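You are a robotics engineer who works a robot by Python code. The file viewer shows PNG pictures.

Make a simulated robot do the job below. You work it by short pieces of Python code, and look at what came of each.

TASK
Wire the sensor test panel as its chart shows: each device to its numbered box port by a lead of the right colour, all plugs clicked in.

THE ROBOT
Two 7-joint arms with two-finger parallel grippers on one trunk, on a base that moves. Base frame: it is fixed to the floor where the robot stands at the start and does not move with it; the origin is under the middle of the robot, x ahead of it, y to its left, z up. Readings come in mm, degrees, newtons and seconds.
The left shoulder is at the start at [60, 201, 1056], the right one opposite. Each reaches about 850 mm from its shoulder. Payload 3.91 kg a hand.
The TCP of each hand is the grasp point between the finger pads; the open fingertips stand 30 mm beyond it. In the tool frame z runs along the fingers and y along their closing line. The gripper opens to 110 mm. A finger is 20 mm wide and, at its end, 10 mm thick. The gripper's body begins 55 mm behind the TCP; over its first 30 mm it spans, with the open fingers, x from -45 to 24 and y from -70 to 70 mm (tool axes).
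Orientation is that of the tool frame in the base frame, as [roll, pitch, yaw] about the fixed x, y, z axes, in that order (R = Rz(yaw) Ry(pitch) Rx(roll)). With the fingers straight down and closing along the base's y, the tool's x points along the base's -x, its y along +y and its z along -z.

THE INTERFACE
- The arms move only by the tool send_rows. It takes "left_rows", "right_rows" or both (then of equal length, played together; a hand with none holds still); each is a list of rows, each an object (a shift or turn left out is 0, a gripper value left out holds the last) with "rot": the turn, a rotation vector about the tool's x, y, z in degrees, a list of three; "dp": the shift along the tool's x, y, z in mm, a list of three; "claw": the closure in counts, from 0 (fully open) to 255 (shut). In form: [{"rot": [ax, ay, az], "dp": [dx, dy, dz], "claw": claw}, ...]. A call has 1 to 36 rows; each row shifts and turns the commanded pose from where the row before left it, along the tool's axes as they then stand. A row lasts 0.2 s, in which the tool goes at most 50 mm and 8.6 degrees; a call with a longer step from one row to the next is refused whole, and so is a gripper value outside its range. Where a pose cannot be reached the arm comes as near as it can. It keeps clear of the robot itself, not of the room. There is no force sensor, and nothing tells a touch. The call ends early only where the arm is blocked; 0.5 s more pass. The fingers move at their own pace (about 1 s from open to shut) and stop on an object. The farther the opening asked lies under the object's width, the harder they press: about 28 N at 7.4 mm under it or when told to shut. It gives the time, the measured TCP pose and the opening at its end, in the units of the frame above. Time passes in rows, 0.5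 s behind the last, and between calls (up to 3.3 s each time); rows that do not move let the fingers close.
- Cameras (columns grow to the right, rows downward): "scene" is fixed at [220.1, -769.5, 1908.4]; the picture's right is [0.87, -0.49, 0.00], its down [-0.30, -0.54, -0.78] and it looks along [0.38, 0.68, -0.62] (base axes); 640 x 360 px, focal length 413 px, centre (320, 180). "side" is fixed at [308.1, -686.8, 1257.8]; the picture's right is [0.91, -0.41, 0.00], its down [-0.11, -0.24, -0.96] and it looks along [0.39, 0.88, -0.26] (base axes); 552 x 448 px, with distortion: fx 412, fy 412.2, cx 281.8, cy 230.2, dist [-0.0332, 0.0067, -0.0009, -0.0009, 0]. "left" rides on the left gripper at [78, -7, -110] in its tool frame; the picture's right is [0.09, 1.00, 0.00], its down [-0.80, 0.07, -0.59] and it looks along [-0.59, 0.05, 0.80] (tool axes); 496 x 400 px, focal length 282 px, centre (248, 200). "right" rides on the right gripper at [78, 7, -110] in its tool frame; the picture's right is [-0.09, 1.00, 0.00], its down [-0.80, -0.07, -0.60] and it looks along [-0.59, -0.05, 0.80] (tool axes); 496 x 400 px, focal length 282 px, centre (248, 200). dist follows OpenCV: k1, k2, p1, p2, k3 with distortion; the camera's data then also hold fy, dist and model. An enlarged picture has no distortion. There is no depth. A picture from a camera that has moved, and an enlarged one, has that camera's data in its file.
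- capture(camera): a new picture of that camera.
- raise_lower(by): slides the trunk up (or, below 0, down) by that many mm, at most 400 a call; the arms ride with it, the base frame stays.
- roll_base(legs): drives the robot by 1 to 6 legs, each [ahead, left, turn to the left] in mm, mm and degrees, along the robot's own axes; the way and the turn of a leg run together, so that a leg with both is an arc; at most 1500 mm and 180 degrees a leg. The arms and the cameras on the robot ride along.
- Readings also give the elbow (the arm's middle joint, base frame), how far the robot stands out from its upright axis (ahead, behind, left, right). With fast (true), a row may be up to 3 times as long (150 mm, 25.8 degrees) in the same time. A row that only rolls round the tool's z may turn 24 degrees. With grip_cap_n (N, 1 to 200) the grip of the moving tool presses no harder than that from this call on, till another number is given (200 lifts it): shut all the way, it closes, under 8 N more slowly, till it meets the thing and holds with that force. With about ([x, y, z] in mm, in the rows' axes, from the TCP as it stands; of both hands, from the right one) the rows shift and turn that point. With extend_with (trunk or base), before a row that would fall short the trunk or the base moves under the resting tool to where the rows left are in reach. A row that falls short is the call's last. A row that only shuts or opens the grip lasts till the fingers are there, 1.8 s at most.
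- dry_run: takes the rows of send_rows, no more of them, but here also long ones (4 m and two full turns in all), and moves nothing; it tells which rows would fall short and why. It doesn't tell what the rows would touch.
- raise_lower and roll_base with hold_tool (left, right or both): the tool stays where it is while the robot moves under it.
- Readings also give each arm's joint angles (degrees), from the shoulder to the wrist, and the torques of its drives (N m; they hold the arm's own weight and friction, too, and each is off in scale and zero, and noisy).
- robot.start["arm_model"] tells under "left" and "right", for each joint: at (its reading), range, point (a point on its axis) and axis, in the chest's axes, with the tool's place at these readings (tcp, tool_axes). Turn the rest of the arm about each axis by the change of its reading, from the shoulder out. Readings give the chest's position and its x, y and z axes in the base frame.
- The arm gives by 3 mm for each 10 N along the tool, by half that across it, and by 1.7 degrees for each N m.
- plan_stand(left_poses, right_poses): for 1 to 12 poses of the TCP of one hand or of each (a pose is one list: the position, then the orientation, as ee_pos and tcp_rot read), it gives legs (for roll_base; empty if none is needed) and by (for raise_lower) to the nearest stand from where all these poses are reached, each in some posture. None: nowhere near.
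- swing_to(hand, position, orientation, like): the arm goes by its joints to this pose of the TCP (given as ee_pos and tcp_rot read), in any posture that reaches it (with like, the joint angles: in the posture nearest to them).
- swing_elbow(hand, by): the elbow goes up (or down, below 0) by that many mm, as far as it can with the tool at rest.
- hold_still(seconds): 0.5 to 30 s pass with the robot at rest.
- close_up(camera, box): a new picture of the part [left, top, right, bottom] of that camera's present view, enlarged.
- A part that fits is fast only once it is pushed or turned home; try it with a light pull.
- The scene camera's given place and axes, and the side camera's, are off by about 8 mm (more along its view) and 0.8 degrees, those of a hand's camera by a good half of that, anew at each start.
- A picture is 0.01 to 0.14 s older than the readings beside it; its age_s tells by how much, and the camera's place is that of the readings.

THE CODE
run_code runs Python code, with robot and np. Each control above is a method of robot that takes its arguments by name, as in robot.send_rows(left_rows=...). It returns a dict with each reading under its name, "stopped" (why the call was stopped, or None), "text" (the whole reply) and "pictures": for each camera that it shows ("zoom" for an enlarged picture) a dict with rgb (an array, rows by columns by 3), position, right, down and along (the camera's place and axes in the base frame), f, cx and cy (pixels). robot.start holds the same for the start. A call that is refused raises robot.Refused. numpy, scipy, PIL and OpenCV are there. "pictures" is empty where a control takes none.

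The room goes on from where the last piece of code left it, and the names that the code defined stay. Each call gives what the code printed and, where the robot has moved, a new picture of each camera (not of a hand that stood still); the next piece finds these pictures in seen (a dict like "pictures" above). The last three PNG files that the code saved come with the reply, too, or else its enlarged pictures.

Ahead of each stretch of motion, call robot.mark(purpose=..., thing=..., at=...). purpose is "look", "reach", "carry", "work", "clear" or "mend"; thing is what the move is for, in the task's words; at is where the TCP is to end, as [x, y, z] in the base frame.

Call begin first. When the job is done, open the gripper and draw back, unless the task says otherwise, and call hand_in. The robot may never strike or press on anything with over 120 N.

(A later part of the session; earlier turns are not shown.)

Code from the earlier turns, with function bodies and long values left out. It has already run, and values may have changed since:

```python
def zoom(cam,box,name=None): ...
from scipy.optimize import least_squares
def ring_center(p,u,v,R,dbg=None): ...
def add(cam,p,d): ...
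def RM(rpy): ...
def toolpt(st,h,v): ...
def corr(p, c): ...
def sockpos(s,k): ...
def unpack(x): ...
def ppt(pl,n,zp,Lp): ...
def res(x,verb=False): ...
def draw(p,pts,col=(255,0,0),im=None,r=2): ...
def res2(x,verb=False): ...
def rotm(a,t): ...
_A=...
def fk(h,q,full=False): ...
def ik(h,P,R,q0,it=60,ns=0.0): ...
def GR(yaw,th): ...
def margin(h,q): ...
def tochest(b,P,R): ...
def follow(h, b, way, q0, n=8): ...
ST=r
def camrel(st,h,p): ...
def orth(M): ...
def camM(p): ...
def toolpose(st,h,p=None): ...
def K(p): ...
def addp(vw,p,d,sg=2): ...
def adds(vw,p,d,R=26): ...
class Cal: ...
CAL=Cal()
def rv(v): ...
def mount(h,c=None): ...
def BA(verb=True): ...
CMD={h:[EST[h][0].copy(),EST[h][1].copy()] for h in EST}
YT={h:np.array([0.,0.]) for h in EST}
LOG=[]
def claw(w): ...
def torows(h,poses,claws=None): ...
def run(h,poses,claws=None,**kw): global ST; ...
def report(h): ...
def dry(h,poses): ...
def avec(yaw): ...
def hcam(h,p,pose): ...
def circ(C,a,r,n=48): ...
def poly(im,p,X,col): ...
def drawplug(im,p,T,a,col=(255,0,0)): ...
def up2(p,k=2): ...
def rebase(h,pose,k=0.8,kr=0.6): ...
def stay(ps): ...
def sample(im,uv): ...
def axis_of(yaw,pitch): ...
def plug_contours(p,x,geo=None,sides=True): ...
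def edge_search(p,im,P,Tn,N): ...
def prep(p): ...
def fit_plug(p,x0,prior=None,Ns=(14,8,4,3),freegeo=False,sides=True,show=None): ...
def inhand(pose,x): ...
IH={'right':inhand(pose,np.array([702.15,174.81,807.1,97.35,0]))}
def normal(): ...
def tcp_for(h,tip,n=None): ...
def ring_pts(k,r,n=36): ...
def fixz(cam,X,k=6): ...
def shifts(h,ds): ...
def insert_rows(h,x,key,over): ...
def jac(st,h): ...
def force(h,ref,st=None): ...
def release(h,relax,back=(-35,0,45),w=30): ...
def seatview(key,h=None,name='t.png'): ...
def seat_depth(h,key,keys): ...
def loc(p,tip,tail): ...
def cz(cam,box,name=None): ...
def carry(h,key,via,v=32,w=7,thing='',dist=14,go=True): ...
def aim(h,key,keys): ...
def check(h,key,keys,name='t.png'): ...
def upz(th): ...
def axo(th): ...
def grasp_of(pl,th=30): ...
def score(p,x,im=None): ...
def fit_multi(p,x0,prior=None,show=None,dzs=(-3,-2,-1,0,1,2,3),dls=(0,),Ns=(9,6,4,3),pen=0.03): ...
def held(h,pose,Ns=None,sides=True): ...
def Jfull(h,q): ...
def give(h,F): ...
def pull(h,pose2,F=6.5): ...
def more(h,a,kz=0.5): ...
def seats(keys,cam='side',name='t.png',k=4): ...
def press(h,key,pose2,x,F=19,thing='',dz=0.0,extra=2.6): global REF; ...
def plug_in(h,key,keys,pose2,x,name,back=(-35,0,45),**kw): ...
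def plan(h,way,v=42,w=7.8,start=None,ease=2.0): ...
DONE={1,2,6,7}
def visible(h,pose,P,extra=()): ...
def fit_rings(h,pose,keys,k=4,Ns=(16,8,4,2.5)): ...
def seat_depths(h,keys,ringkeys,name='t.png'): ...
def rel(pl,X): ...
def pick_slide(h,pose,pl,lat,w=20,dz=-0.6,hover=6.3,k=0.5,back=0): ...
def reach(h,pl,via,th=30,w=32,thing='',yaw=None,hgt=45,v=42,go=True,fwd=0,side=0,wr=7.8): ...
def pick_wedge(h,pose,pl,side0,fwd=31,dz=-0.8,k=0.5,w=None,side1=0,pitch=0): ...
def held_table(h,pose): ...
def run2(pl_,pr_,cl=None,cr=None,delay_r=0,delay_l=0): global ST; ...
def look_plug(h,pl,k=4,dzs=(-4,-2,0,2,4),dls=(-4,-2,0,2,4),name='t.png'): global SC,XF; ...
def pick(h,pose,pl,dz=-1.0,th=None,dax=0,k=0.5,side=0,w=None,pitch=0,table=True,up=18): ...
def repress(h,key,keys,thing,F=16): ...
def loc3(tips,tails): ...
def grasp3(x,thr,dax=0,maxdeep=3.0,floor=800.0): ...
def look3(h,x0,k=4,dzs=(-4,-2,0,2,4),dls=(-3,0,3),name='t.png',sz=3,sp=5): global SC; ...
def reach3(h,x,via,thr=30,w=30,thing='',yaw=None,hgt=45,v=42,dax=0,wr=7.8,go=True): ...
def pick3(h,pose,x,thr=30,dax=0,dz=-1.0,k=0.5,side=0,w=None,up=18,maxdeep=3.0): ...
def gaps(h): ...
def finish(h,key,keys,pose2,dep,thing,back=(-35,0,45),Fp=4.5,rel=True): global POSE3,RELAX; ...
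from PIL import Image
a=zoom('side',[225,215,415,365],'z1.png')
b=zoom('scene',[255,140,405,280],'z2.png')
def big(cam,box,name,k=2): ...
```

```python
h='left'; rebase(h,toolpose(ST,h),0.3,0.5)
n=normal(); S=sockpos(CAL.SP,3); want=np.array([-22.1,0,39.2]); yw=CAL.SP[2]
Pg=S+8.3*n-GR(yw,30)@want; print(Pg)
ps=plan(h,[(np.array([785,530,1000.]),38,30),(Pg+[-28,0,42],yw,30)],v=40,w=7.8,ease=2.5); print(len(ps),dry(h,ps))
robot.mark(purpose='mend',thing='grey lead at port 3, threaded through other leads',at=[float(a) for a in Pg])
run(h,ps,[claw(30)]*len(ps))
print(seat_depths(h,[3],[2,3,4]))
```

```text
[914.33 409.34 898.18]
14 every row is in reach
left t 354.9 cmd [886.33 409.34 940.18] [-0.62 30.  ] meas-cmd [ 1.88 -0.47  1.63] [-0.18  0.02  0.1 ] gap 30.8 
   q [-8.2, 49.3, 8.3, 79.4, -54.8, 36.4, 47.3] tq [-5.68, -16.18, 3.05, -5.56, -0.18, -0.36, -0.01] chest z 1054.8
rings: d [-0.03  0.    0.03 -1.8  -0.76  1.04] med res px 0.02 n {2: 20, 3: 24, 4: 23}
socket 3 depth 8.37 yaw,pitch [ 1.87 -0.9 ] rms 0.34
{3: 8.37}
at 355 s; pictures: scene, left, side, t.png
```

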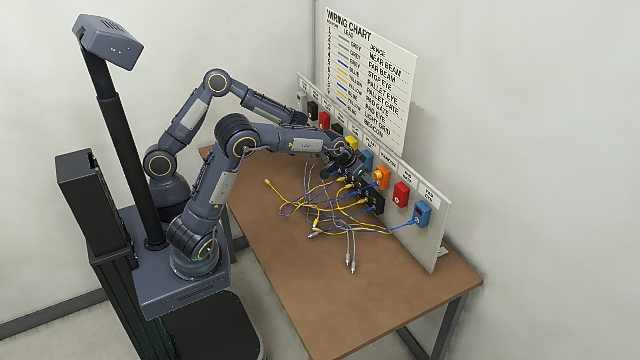

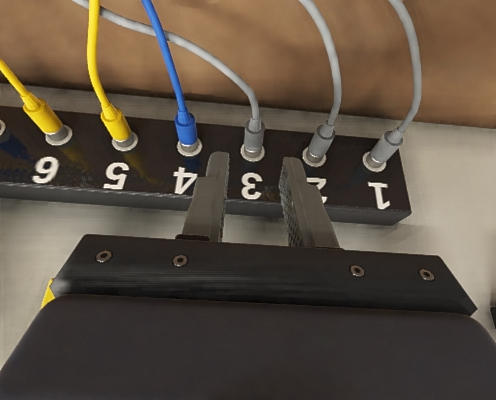

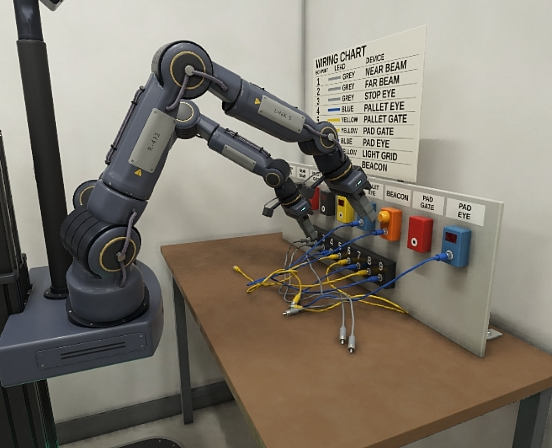

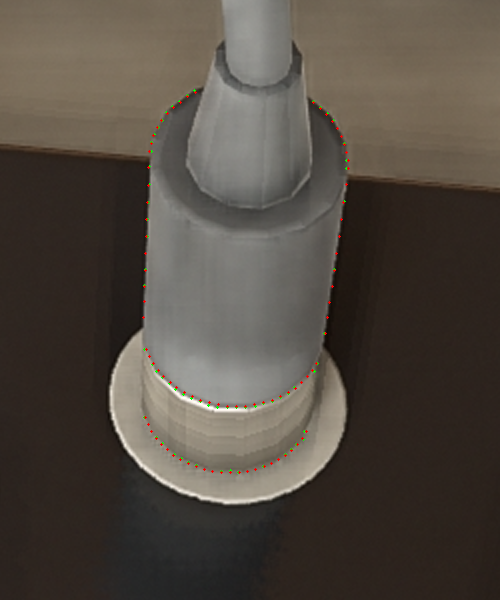

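```python
pose=toolpose(ST,h,zoom(h,[0,0,496,400])); pose2,tiles=fit_rings(h,pose,[2,3,4]); print(pose2[0]-CMD[h][0]); rebase(h,pose2,1.0,0.3)
IH[h]=(want.copy(),GR(yw,30).T@n); gaps(h)
g=Pg+[0,-0.4,0]
ps=plan(h,[(g+[-8,0,16],yw,30),(g,yw,30)],v=16,w=5); ps+=[ps[-1]]
run(h,ps,[None]*(len(ps)-1)+[255])
REF=dict((k,v) for k,v in ST.items() if k!='pictures')
p2,x,dep=check(h,3,[2,3,4]); IH[h]=inhand(p2,x); print(IH[h]); gaps(h)
```

```text
rings: d [-0.03  0.    0.03 -1.79 -0.76  1.03] med res px 0.03 n {2: 20, 3: 24, 4: 23}
[ 0.71 -0.76  2.1 ]
front corner gap 6.3 gap at lamp height 18.7
left t 357.2 cmd [914.33 408.94 898.18] [-0.62 30.  ] meas-cmd [ 0.66  1.41 -0.23] [-0.17  0.1   0.22] gap 12.8 
   q [-7.0, 56.9, 6.9, 72.9, -55.3, 33.9, 46.3] tq [-7.01, -17.38, 3.14, -5.59, -0.15, -0.42, 0.0] chest z 1054.8
rings: d [-0.    0.   -0.   -1.14 -1.92  0.39] med res px 0.23 n {2: 23, 3: 6, 4: 21}
depth if centred 8.75 | raw 8.91 lat [ 0.    0.07 -0.08] yaw,pitch [-0.21  0.04] rms 0.38 
  inhand [-23.35   0.22  39.07] was [-22.1   0.   39.2] pose-cmd [-0.34  0.22 -0.71] force (array([0., 0., 0.]), 0.0)
(array([-23.35,   0.22,  39.07]), array([-0.87,  0.  ,  0.5 ]))
front corner gap 7.3 gap at lamp height 20.0
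at 357 s; pictures: scene, left, side, t.png
```

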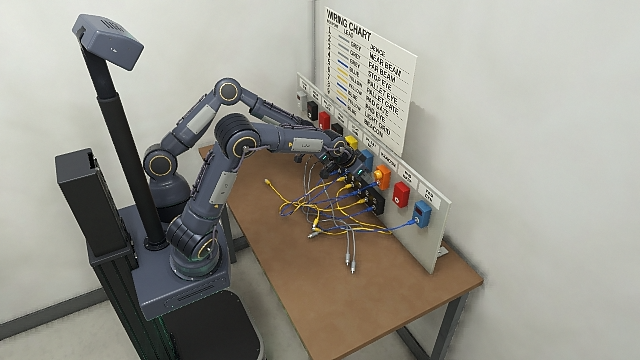

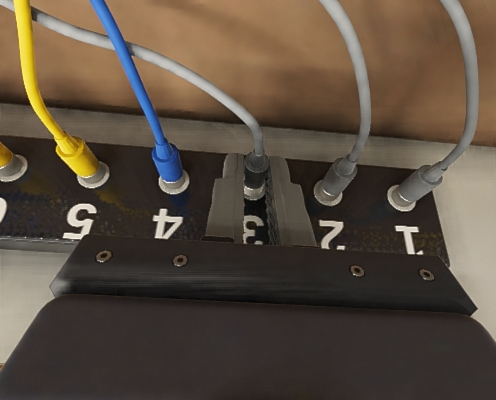

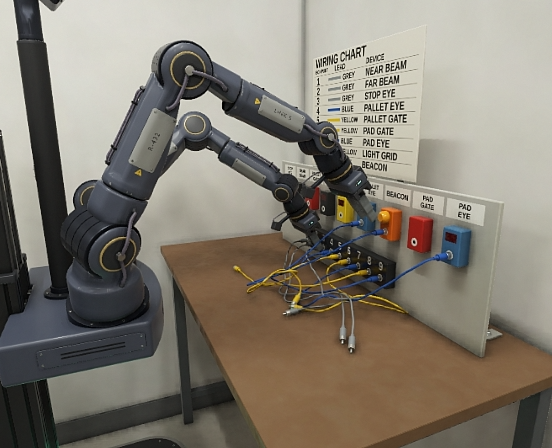

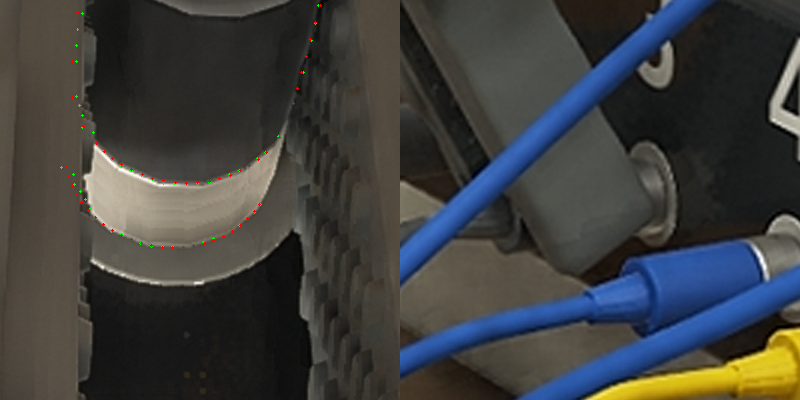

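```python
rebase(h,p2,1.0,0.0); gv=give(h,11*n); print(gv); gl=gv-(gv@n)*n; a0=gv@n
ds=[-gv*0.5,-gv,-gv-2.5*n,-(a0+6)*n-gl*0.5,-(a0+12)*n,-(a0+22)*n]
robot.mark(purpose='mend',thing='grey lead: draw its plug out of port 3',at=[float(a) for a in CMD[h][0]+ds[-1]])
run(h,shifts(h,ds))
pose2,x=aim(h,3,[2,3,4]); print(force(h,REF))
```

```text
[ 2.89 -1.17  2.27]
left t 359.0 cmd [889.1  409.43 897.47] [-0.62 30.  ] meas-cmd [ 1.65  1.82 -2.57] [0.08 0.17 0.07] gap 12.8 
   q [-7.8, 54.0, 5.6, 79.8, -59.1, 31.3, 51.9] tq [-5.58, -17.27, 2.6, -5.16, -0.19, -0.37, 0.01] chest z 1054.8
rings: d [ 0.   -0.    0.   -1.23 -1.35  1.14] med res px 0.02 n {2: 6, 3: 10, 4: 21}
tip depth -14.49 lat [ 0.01  1.06 -2.64] yaw,pitch [-0.39  0.55] rms 0.48 
  inhand [-24.08   0.34  40.04] was [-23.35   0.22  39.07] pose-cmd [ 0.38  0.83 -2.08]
(array([ 1.13,  0.48, -1.75]), -0.4)
at 359 s; pictures: scene, left, side, t.png
```

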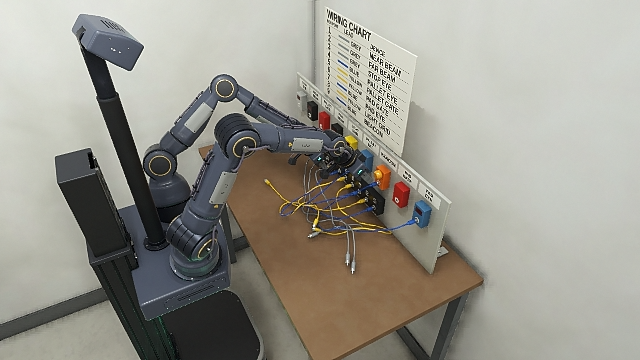

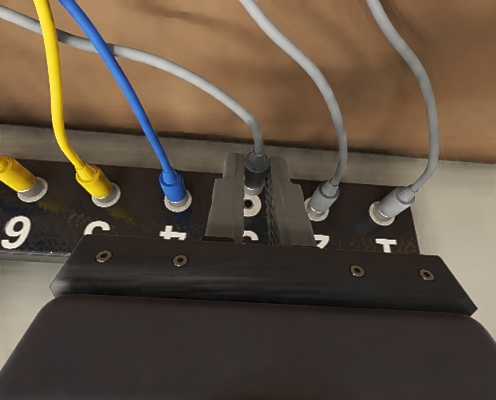

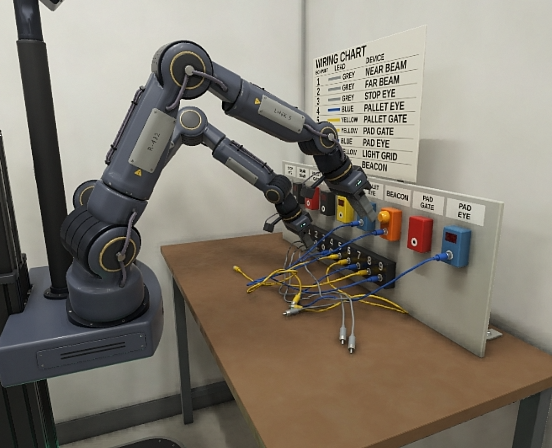

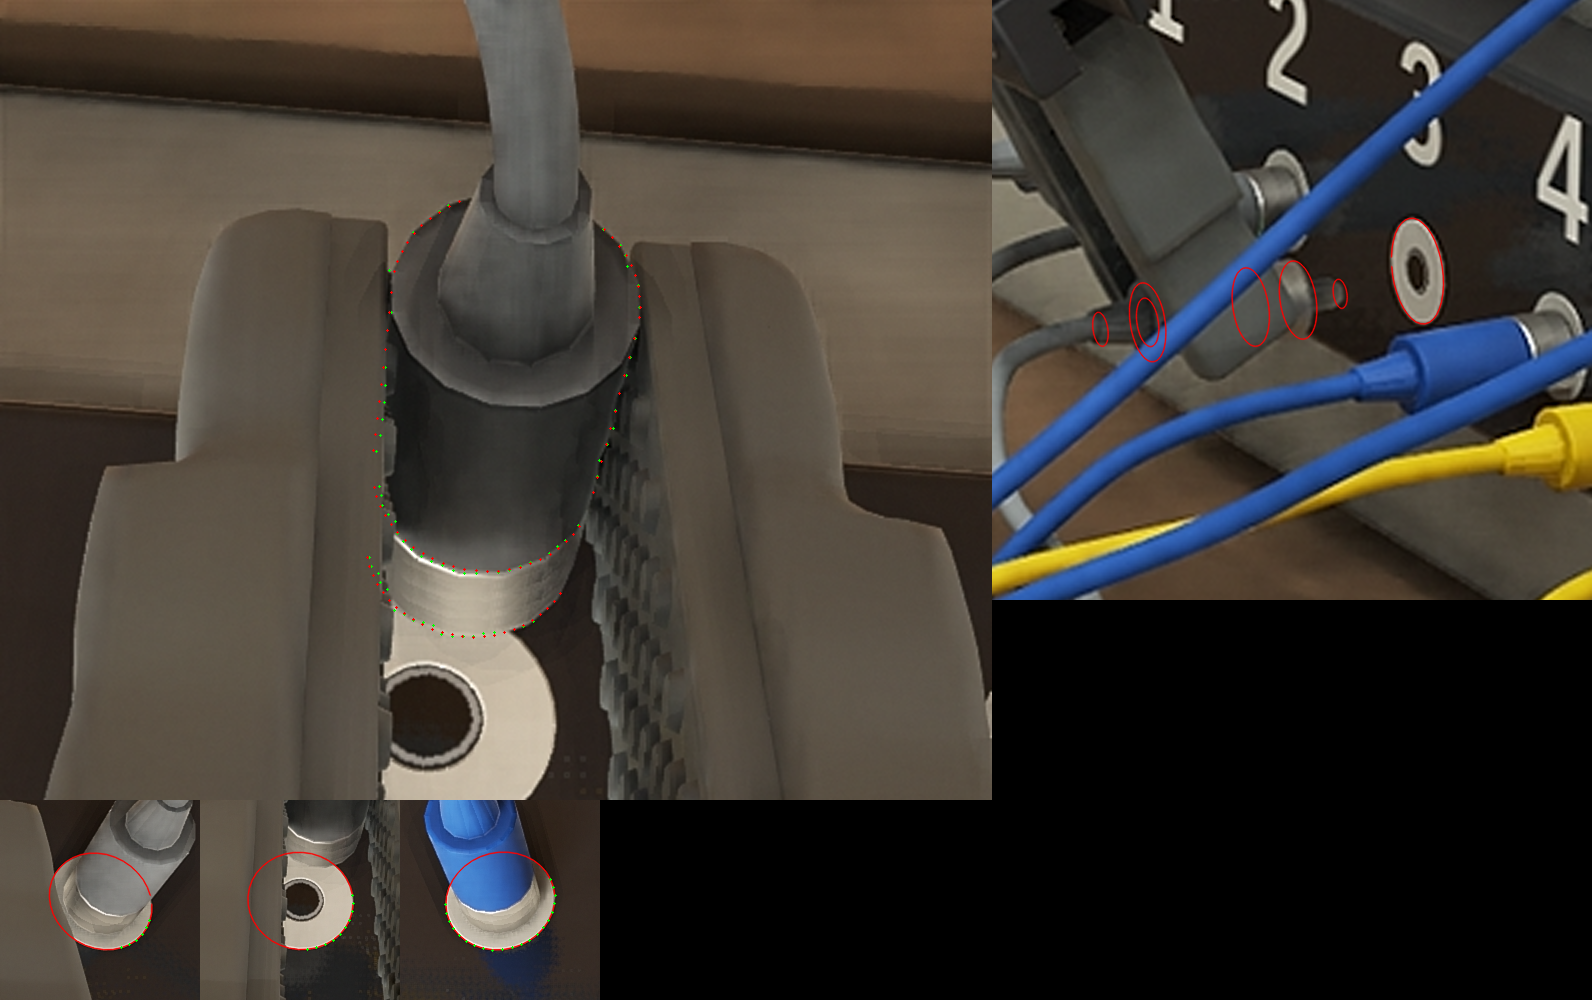

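```python
DONE.discard(3); IH[h]=inhand(pose2,x); rebase(h,pose2,0.5,0)
ps=plan(h,[(np.array([868,425,935.]),4,30),(np.array([835,510,975.]),18,32),(np.array([805,600,1015.]),32,35)],v=24,w=6,ease=2); print(len(ps),dry(h,ps))
robot.mark(purpose='mend',thing='grey lead: draw it out from among the other leads',at=[690.,780.,1360.])
run(h,ps)
big('side',[225,215,415,365],'z1.png'); big('scene',[255,140,405,280],'z2.png')
```

```text
13 every row is in reach
left t 362.0 cmd [ 805.  600. 1015.] [32. 35.] meas-cmd [ 2.32  0.76 -0.42] [0.05 0.01 0.08] gap 12.8 
   q [-7.4, 26.4, -6.9, 97.5, -59.9, 38.6, 71.5] tq [-4.26, -11.64, 1.21, -6.53, -0.6, 0.06, 0.01] chest z 1054.9
at 362 s; pictures: scene, left, side, z1.png, z2.png
```

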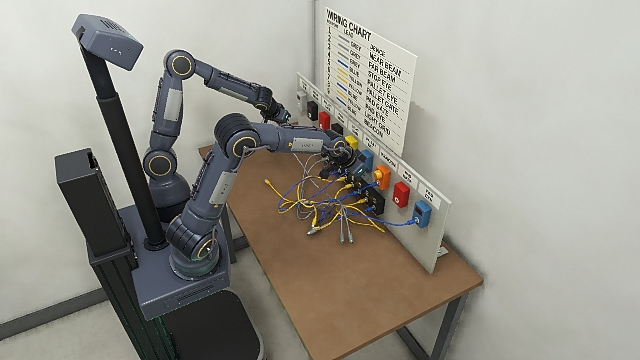

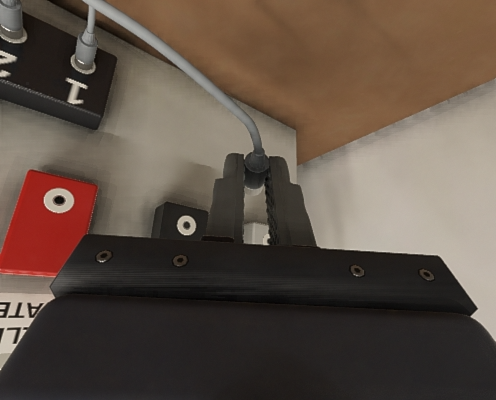

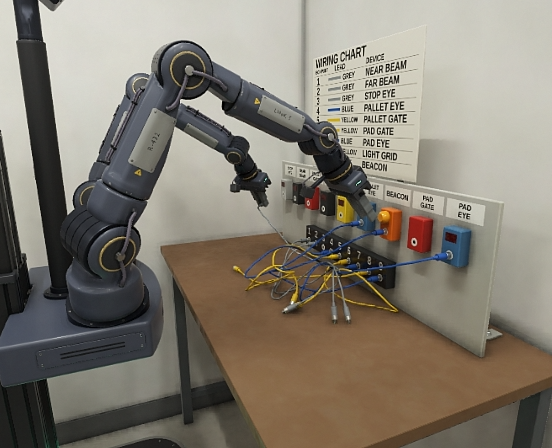

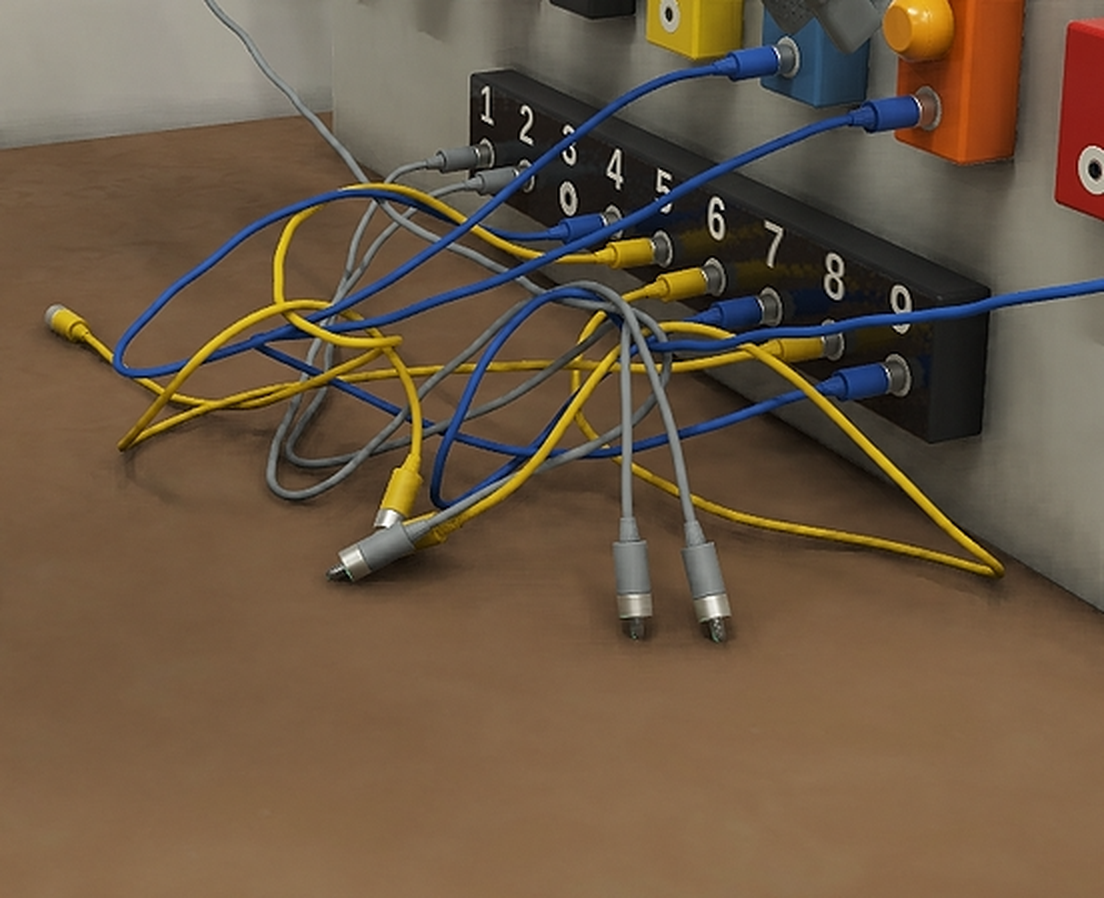

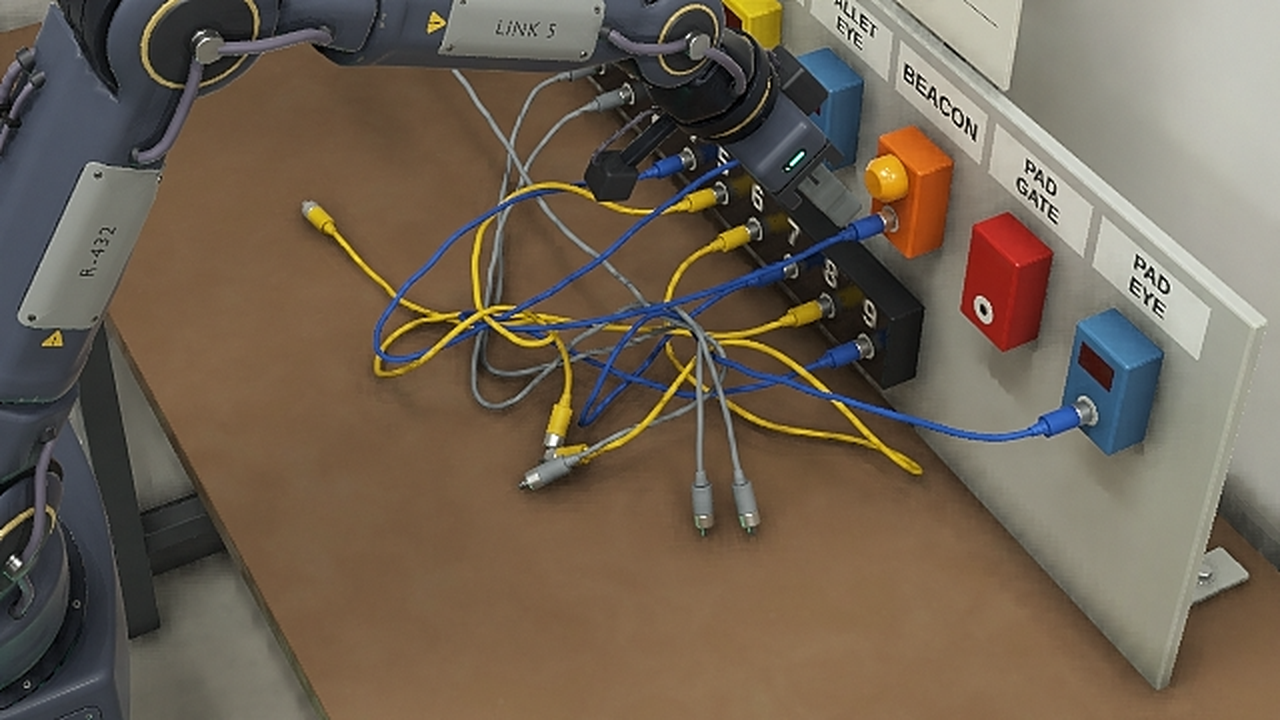

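```python
big('side',[300,250,365,303],'z1.png'); big('scene',[312,195,362,223],'z2.png'); W=zoom('right',[200,0,496,200],'z3.png')
print(ST['left_joint torques'])
```

```text
[-4.26, -11.64, 1.21, -6.53, -0.6, 0.06, 0.01]
at 362 s; pictures: z1.png, z2.png, z3.png
```

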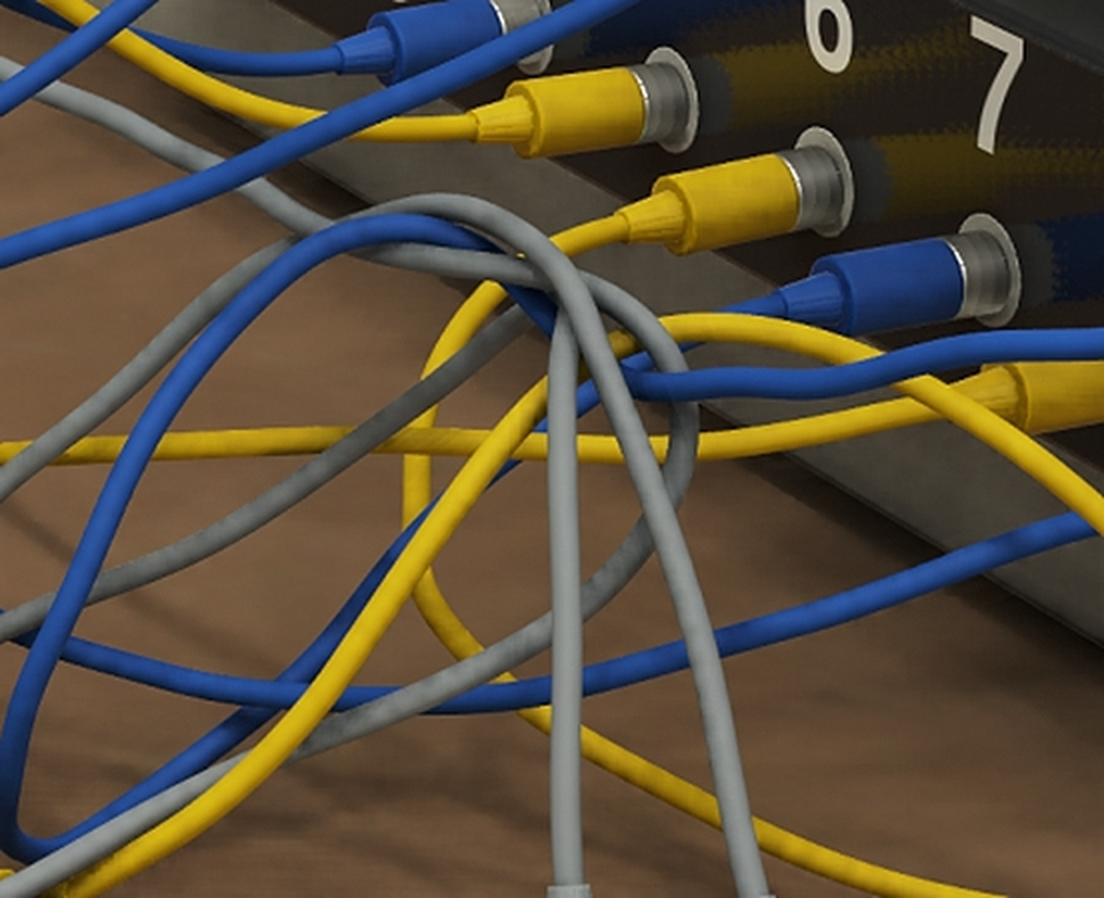

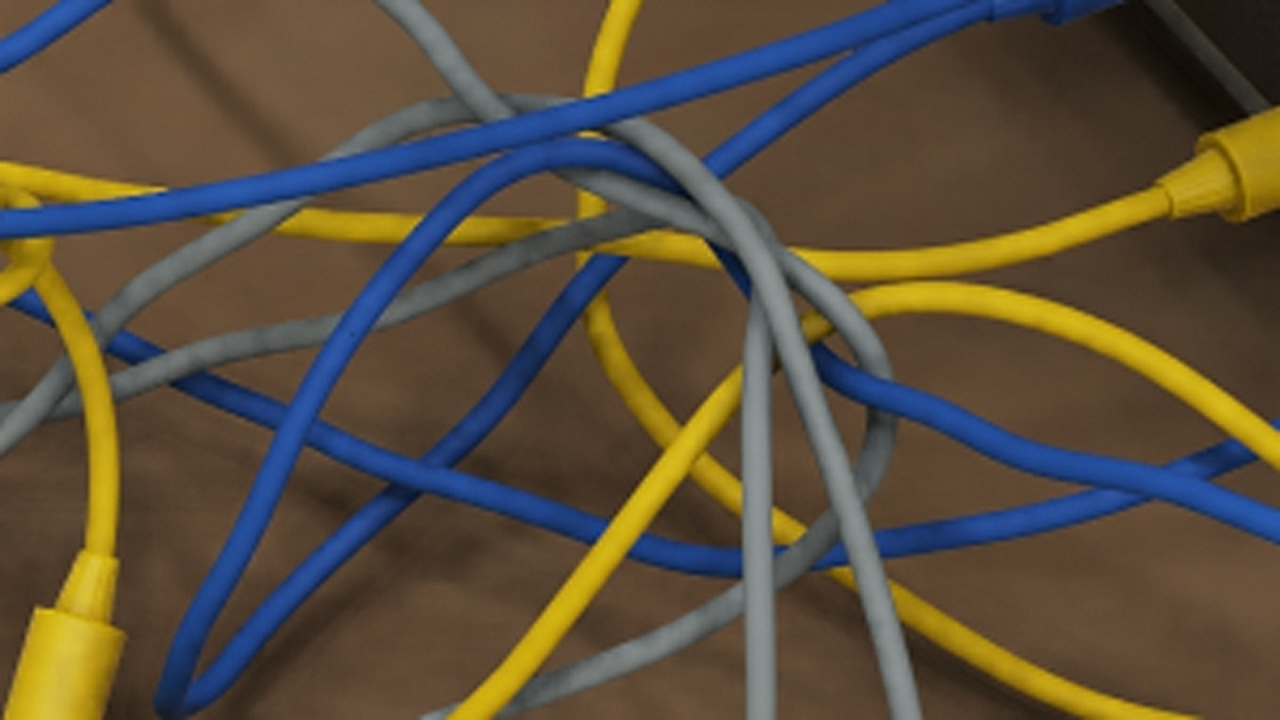

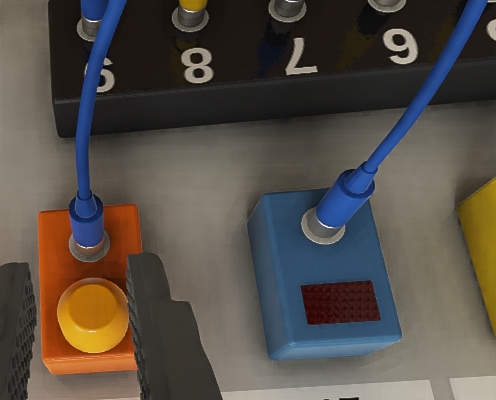

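```python
def gfeat(h,q):
    A=_A[h]; R=np.eye(3); Rs=[]
    for i in range(7):
        R=R@rotm(A['ax'][i],np.radians(q[i]-A['at'][i])); Rs.append(R.copy())
    p,Rt,pts,axs=fk(h,q,True); g=np.array([0,0,9.81])
    # point masses: mid upper arm, elbow, wrist, hand (com along tool z and x)
    locs=[(2,(pts[1]+pts[3])/2),(3,pts[3]),(4,(pts[3]+pts[5])/2),(5,pts[5]),(7,p+Rt@[0,0,-120.])]
    F=np.zeros((7,len(locs)+2))
    for k,(j0,c) in enumerate(locs):
        for j in range(min(j0+0,7)): F[j,k]=axs[j]@np.cross((c-pts[j])/1000,g)
    for k,e in enumerate((Rt[:,0],Rt[:,2])):
        for j in range(7): F[j,len(locs)+k]=axs[j]@np.cross(e*0.1,g)
    return F
data={'left':[],'right':[]}
for hh,P,R,st in LOG:
    data[hh].append((gfeat(hh,st[hh+'_joint angles']),np.array(st[hh+'_joint torques']),st['t']))
ws=np.array([1,1,0.6,0.5,0.12,0.12,0.1])
def gm(y,hh,F): o=7+(0 if hh=='left' else 14); return (F@y[:7])*(1+y[o:o+7])+y[o+7:o+14]
def f(y):
    out=[y[:7]/10,y[7:14]/0.08,y[14:21]/ws,y[21:28]/0.08,y[28:35]/ws]
    for hh in data:
        for F,tq,t in data[hh]: out.append((gm(y,hh,F)-tq)/ws)
    return np.concatenate(out)
GY=least_squares(f,np.zeros(35),loss='cauchy').x; print(GY[:7])
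def extF(hh,st=None):
    st=ST if st is None else st
    dt=np.array(st[hh+'_joint torques'])-gm(GY,hh,gfeat(hh,st[hh+'_joint angles'])); J=jac(st,hh); w=1/ws
    return np.linalg.lstsq(np.vstack([J*w[:,None],np.eye(3)/20]),np.r_[dt*w,0,0,0],rcond=None)[0],dt
for hh,P,R,st in LOG:
    if hh=='left': print(st['t'],P,*extF(hh,st))
for hh,P,R,st in LOG[-30:]:
    if hh=='right': print(st['t'],P,*extF(hh,st))
```

```text
[ 0.9   1.77  0.9   0.    1.67  0.06 -0.2 ]
276.2 [664.04 696.29 880.78] [-0.17 -0.04  0.62] [ 0.38 -0.28 -0.12 -0.21  0.    0.1  -0.06]
289.4 [674.92 682.87 829.98] [-0.25  0.49 -0.72] [ 0.4  -0.19 -0.19  0.28 -0.02 -0.   -0.01]
292.7 [663.91 682.79 829.38] [ 2.55 -1.15 -5.63] [-0.17  1.06  1.31 -0.29  0.37 -1.14  0.02]
294.9 [667.5  676.46 829.07] [ 2.04 -0.44 -5.99] [-0.38  1.09  0.92  0.2   0.28 -1.06  0.08]
300.5 [892.41 309.36 900.11] [-0.04 -0.11  0.31] [-0.18 -0.37  0.03  0.1  -0.03 -0.05  0.02]
302.6 [921.84 307.24 903.91] [14.66  0.7   2.99] [ 1.62 -4.69 -1.66 -6.8  -1.76 -1.87  0.01]
303.5 [914.25 309.44 898.42] [ 1.3   5.38 -1.17] [ 3.42 -0.8  -3.03  0.1  -0.51  0.94  0.14]
306.3 [880.88 309.18 944.32] [-0.63 -0.06  0.39] [-0.06  0.32  0.35 -0.23  0.06  0.05 -0.04]
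311.5 [ 720.73  669.69 1000.78] [-0.46 -0.26  0.22] [-0.52  0.51  0.12  0.23  0.02  0.1   0.03]
354.9 [886.33 409.34 940.18] [ 0.1  -0.11 -0.17] [ 0.06  0.12  0.07  0.02  0.01 -0.01 -0.02]
357.2 [914.33 408.94 898.18] [-0.2  -0.46  0.39] [-0.83  0.19  0.28 -0.13  0.02 -0.07 -0.01]
359.0 [889.1  409.43 897.47] [ 0.38  0.01 -0.14] [ 0.34 -0.45 -0.21  0.1  -0.02 -0.06 -0.  ]
362.0 [ 805.  600. 1015.] [0.32 1.83 0.67] [ 0.    0.   -0.8  -0.61 -0.27  0.23 -0.  ]
258.1 [ 906.14 -109.66 1022.75] [-0.58 -0.33 -2.77] [ 1.71  1.05 -0.33  1.59 -0.16  0.37 -0.06]
260.6 [ 872.94 -109.8  1068.77] [ 0.74  0.05 -0.41] [ 0.24  0.16  0.01  0.08  0.07 -0.07 -0.03]
311.5 [533.39 282.73 878.78] [-0.03  0.03  0.27] [-0.09 -0.22 -0.04  0.04 -0.01  0.03  0.01]
315.6 [579.54 269.92 831.08] [ 1.69 -1.52 -6.85] [ 0.62  1.36  0.63  0.18  0.21 -1.01 -0.08]
317.3 [547.27 261.62 856.78] [-0.11 -0.23 -0.77] [ 0.26  0.3   0.22  0.    0.01 -0.05 -0.07]
319.4 [548.68 254.94 829.58] [ 0.13  0.05 -0.08] [ 0.19 -0.56  0.01  0.06  0.02 -0.04  0.01]
324.6 [ 891.18  204.99 1022.7 ] [ 0.47  0.47 -0.1 ] [-0.32 -0.74  0.44  0.39  0.02 -0.15 -0.02]
327.8 [ 920.97  205.91 1028.06] [19.35  1.27  2.82] [-0.12 -2.15 -1.09 -7.15 -0.41 -4.15  0.01]
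329.6 [ 910.5   204.82 1021.43] [-4.43  1.63 -4.32] [-1.19  2.69  1.43  3.4   0.36  1.28 -0.  ]
330.5 [ 918.86  205.35 1026.52] [11.02  2.11 -0.4 ] [ 0.08 -0.05  0.22 -3.44  0.02 -2.16 -0.08]
332.7 [ 878.23  205.06 1067.97] [-0.26  0.33  0.02] [ 0.44  0.25  0.29 -0.25  0.07  0.05 -0.02]
338.1 [630.31 135.19 878.54] [ 0.21  0.24 -0.6 ] [-0.16 -0.37 -0.1   0.22  0.13 -0.07 -0.06]
340.0 [629.36 133.79 832.97] [ 0.08 -0.    0.37] [-0.06 -0.22  0.01 -0.06 -0.02  0.01 -0.01]
346.1 [ 886.01  100.28 1019.24] [-0.14 -0.32  0.78] [-0.53 -0.74 -0.25  0.12 -0.08 -0.12  0.02]
348.5 [ 916.53  101.53 1024.49] [15.31 -1.58  6.2 ] [-0.59 -3.96 -0.43 -7.98 -0.37 -3.63  0.04]
349.4 [ 907.59  100.11 1017.97] [-1.66 -2.99 -0.52] [ 1.72 -0.49 -1.48  0.98 -0.32  0.43  0.03]
351.0 [ 871.11  100.21 1061.95] [-0.67 -0.21  0.41] [-0.45 -0.16 -0.03  0.11 -0.07  0.06  0.06]
at 362 s; pictures: none, as the robot has not moved
```

```python
ps=plan(h,[(np.array([770,710,1070.]),42,38)],v=20,w=6,ease=2); print(len(ps),dry(h,ps))
run(h,ps); print(extF(h))
big('side',[225,215,415,365],'z1.png'); big('scene',[255,140,405,280],'z2.png')
```

```text
9 every row is in reach
left t 364.1 cmd [ 770.  710. 1070.] [42. 38.] meas-cmd [ 2.01 -0.53  0.09] [-0.17 -0.02 -0.08] gap 12.8 
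   q [-0.9, 16.4, -10.2, 96.0, -55.6, 41.3, 63.4] tq [-2.82, -10.25, 1.08, -7.16, -0.71, -0.16, -0.05] chest z 1054.9
(array([0.77, 2.6 , 0.15]), array([ 0.76, -0.12, -0.98, -0.77, -0.36,  0.12, -0.06]))
at 365 s; pictures: scene, left, side, z1.png, z2.png
```

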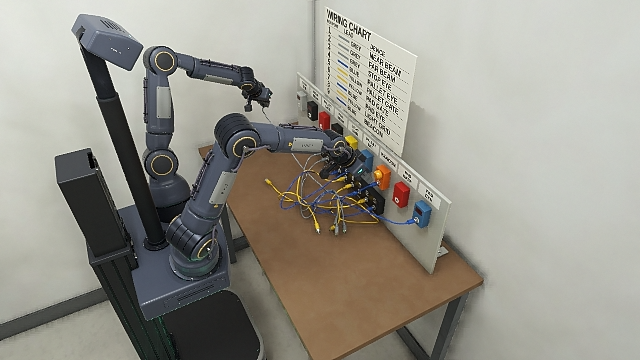

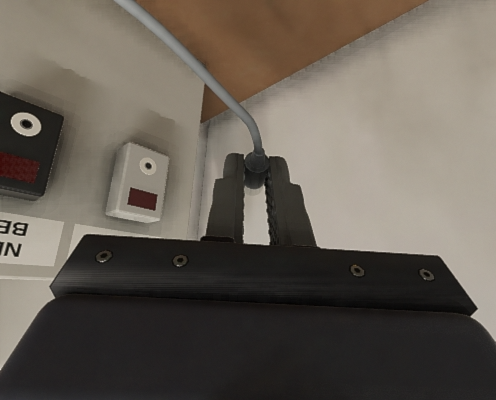

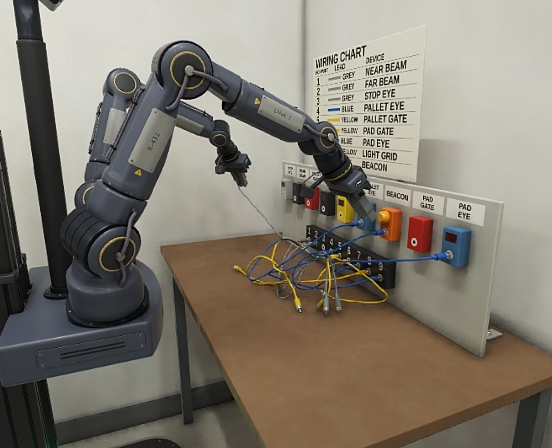

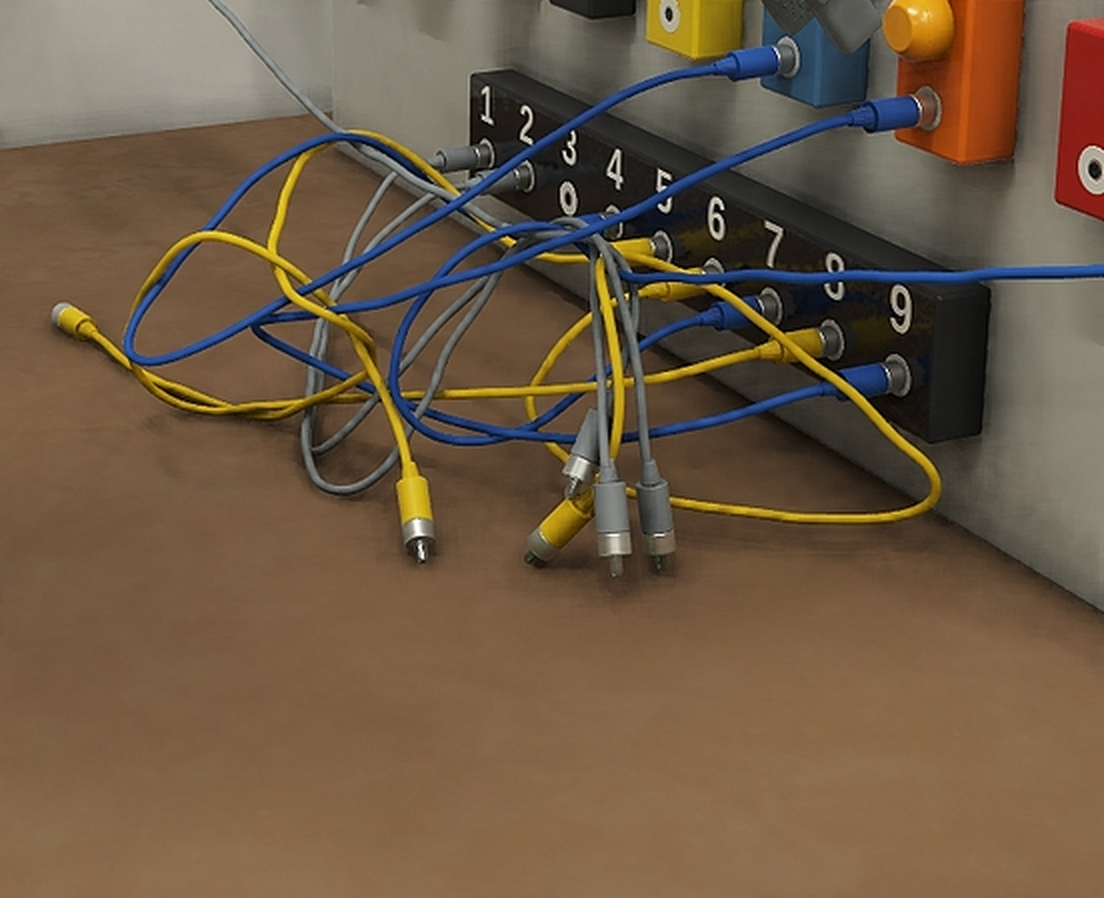

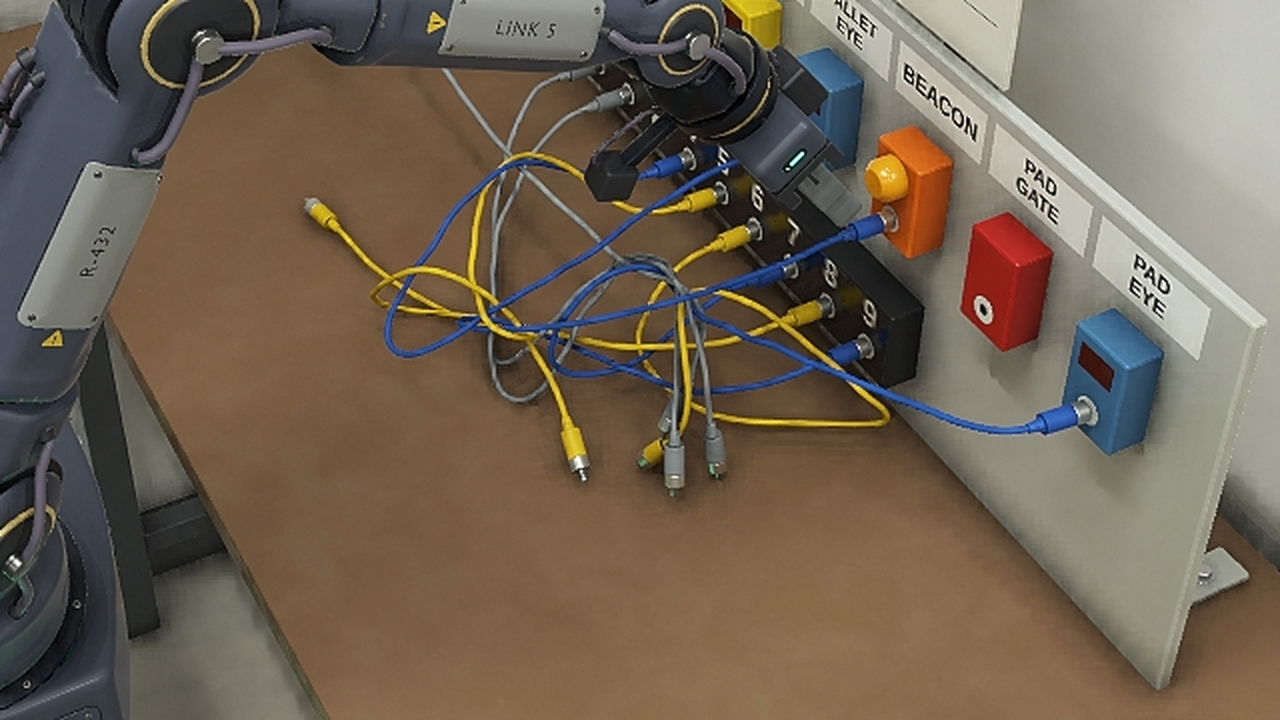

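```python
W1=big('side',[300,240,355,315],'z1.png'); W2=big('scene',[312,188,356,213],'z2.png')
print(W1['rgb'].shape,W2['rgb'].shape)
```

```text
(449, 552, 3) (360, 640, 3)
at 365 s; pictures: z1.png, z2.png
```

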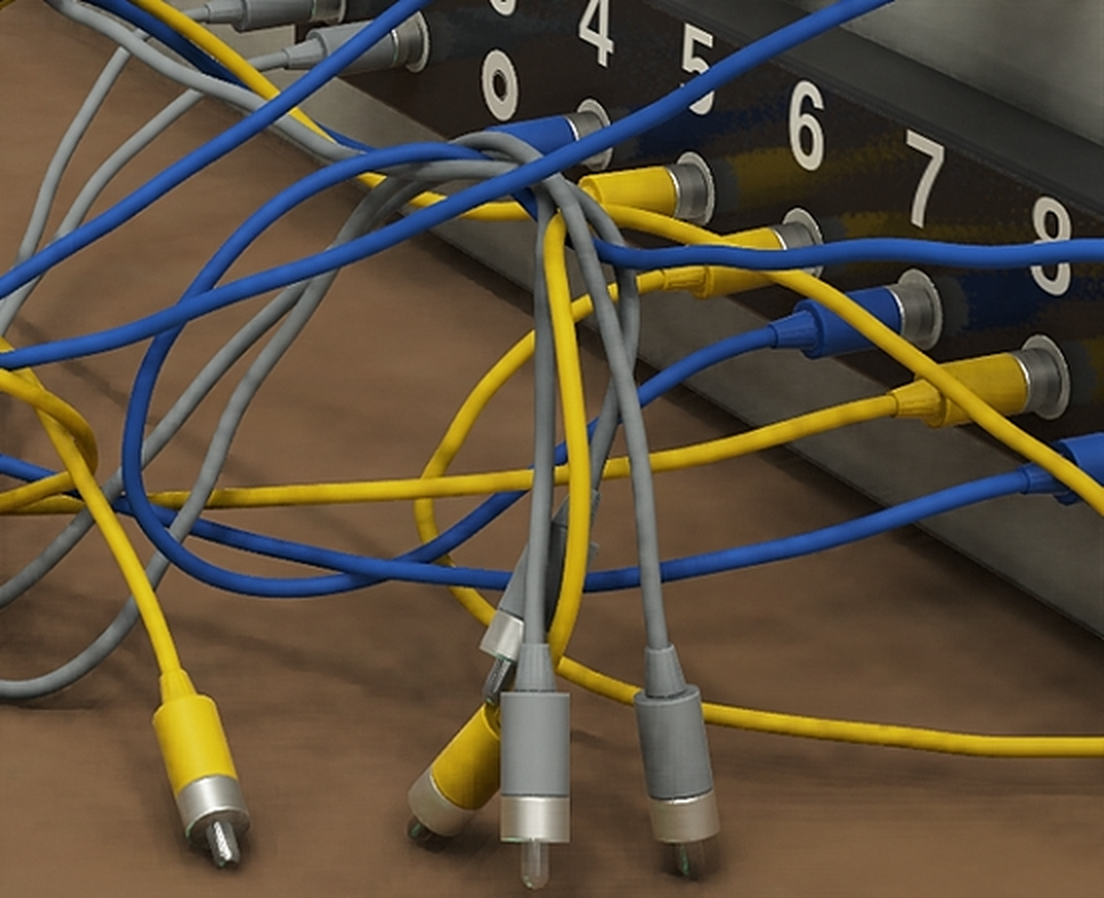

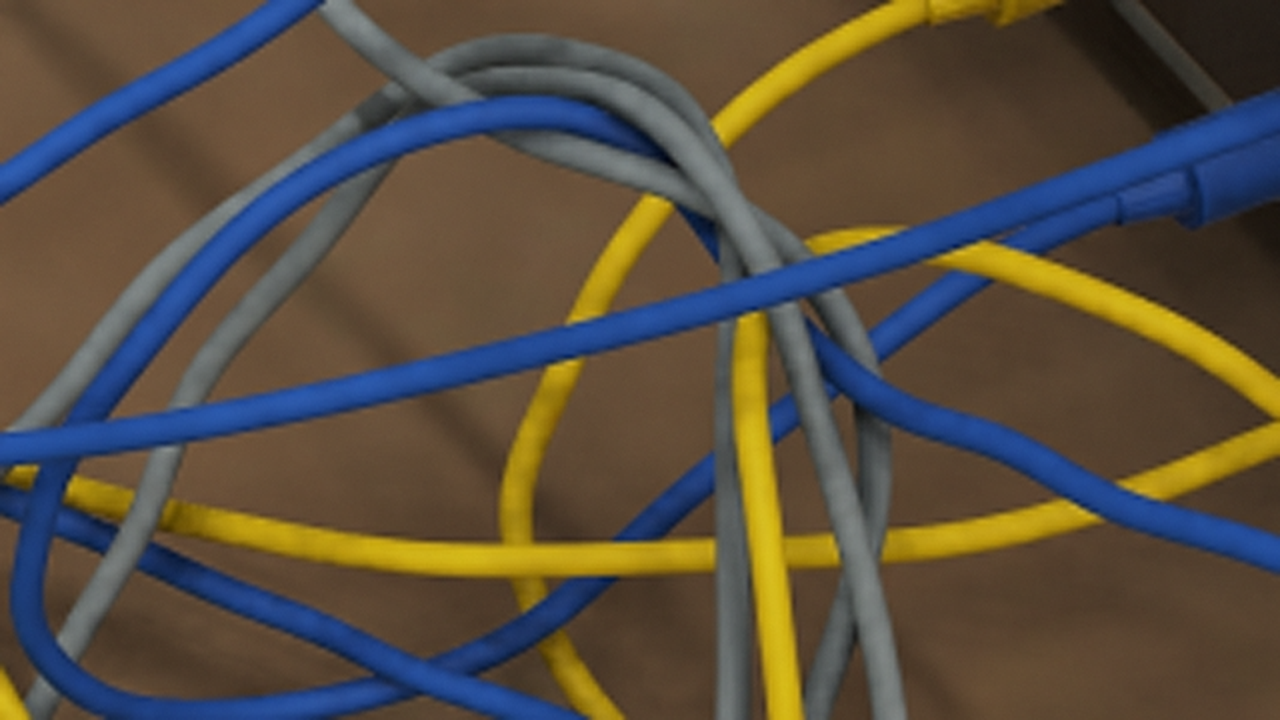

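```python
print(ST['left_elbow'])
ps=plan(h,[(np.array([745,795,1135.]),52,42)],v=20,w=6,ease=2); print(len(ps),dry(h,ps))
run(h,ps); print(extF(h),ST['left_elbow'])
big('side',[225,215,415,365],'z1.png'); big('scene',[255,140,405,280],'z2.png')
```

```text
[391.8, 616.0, 1359.1]
8 every row is in reach
left t 367.5 cmd [ 745.  795. 1135.] [52. 42.] meas-cmd [ 1.83  1.23 -0.26] [ 0.05  0.11 -0.32] gap 12.8 
   q [2.8, 11.6, -13.2, 88.1, -52.9, 46.9, 57.7] tq [-3.48, -9.94, 2.12, -6.81, -0.52, -0.32, 0.02] chest z 1055.6
(array([-0.62, -0.13,  0.78]), array([-0.28, -0.42,  0.08,  0.02, -0.11,  0.06,  0.01])) [363.6, 623.9, 1365.3]
at 368 s; pictures: scene, left, side, z1.png, z2.png
```

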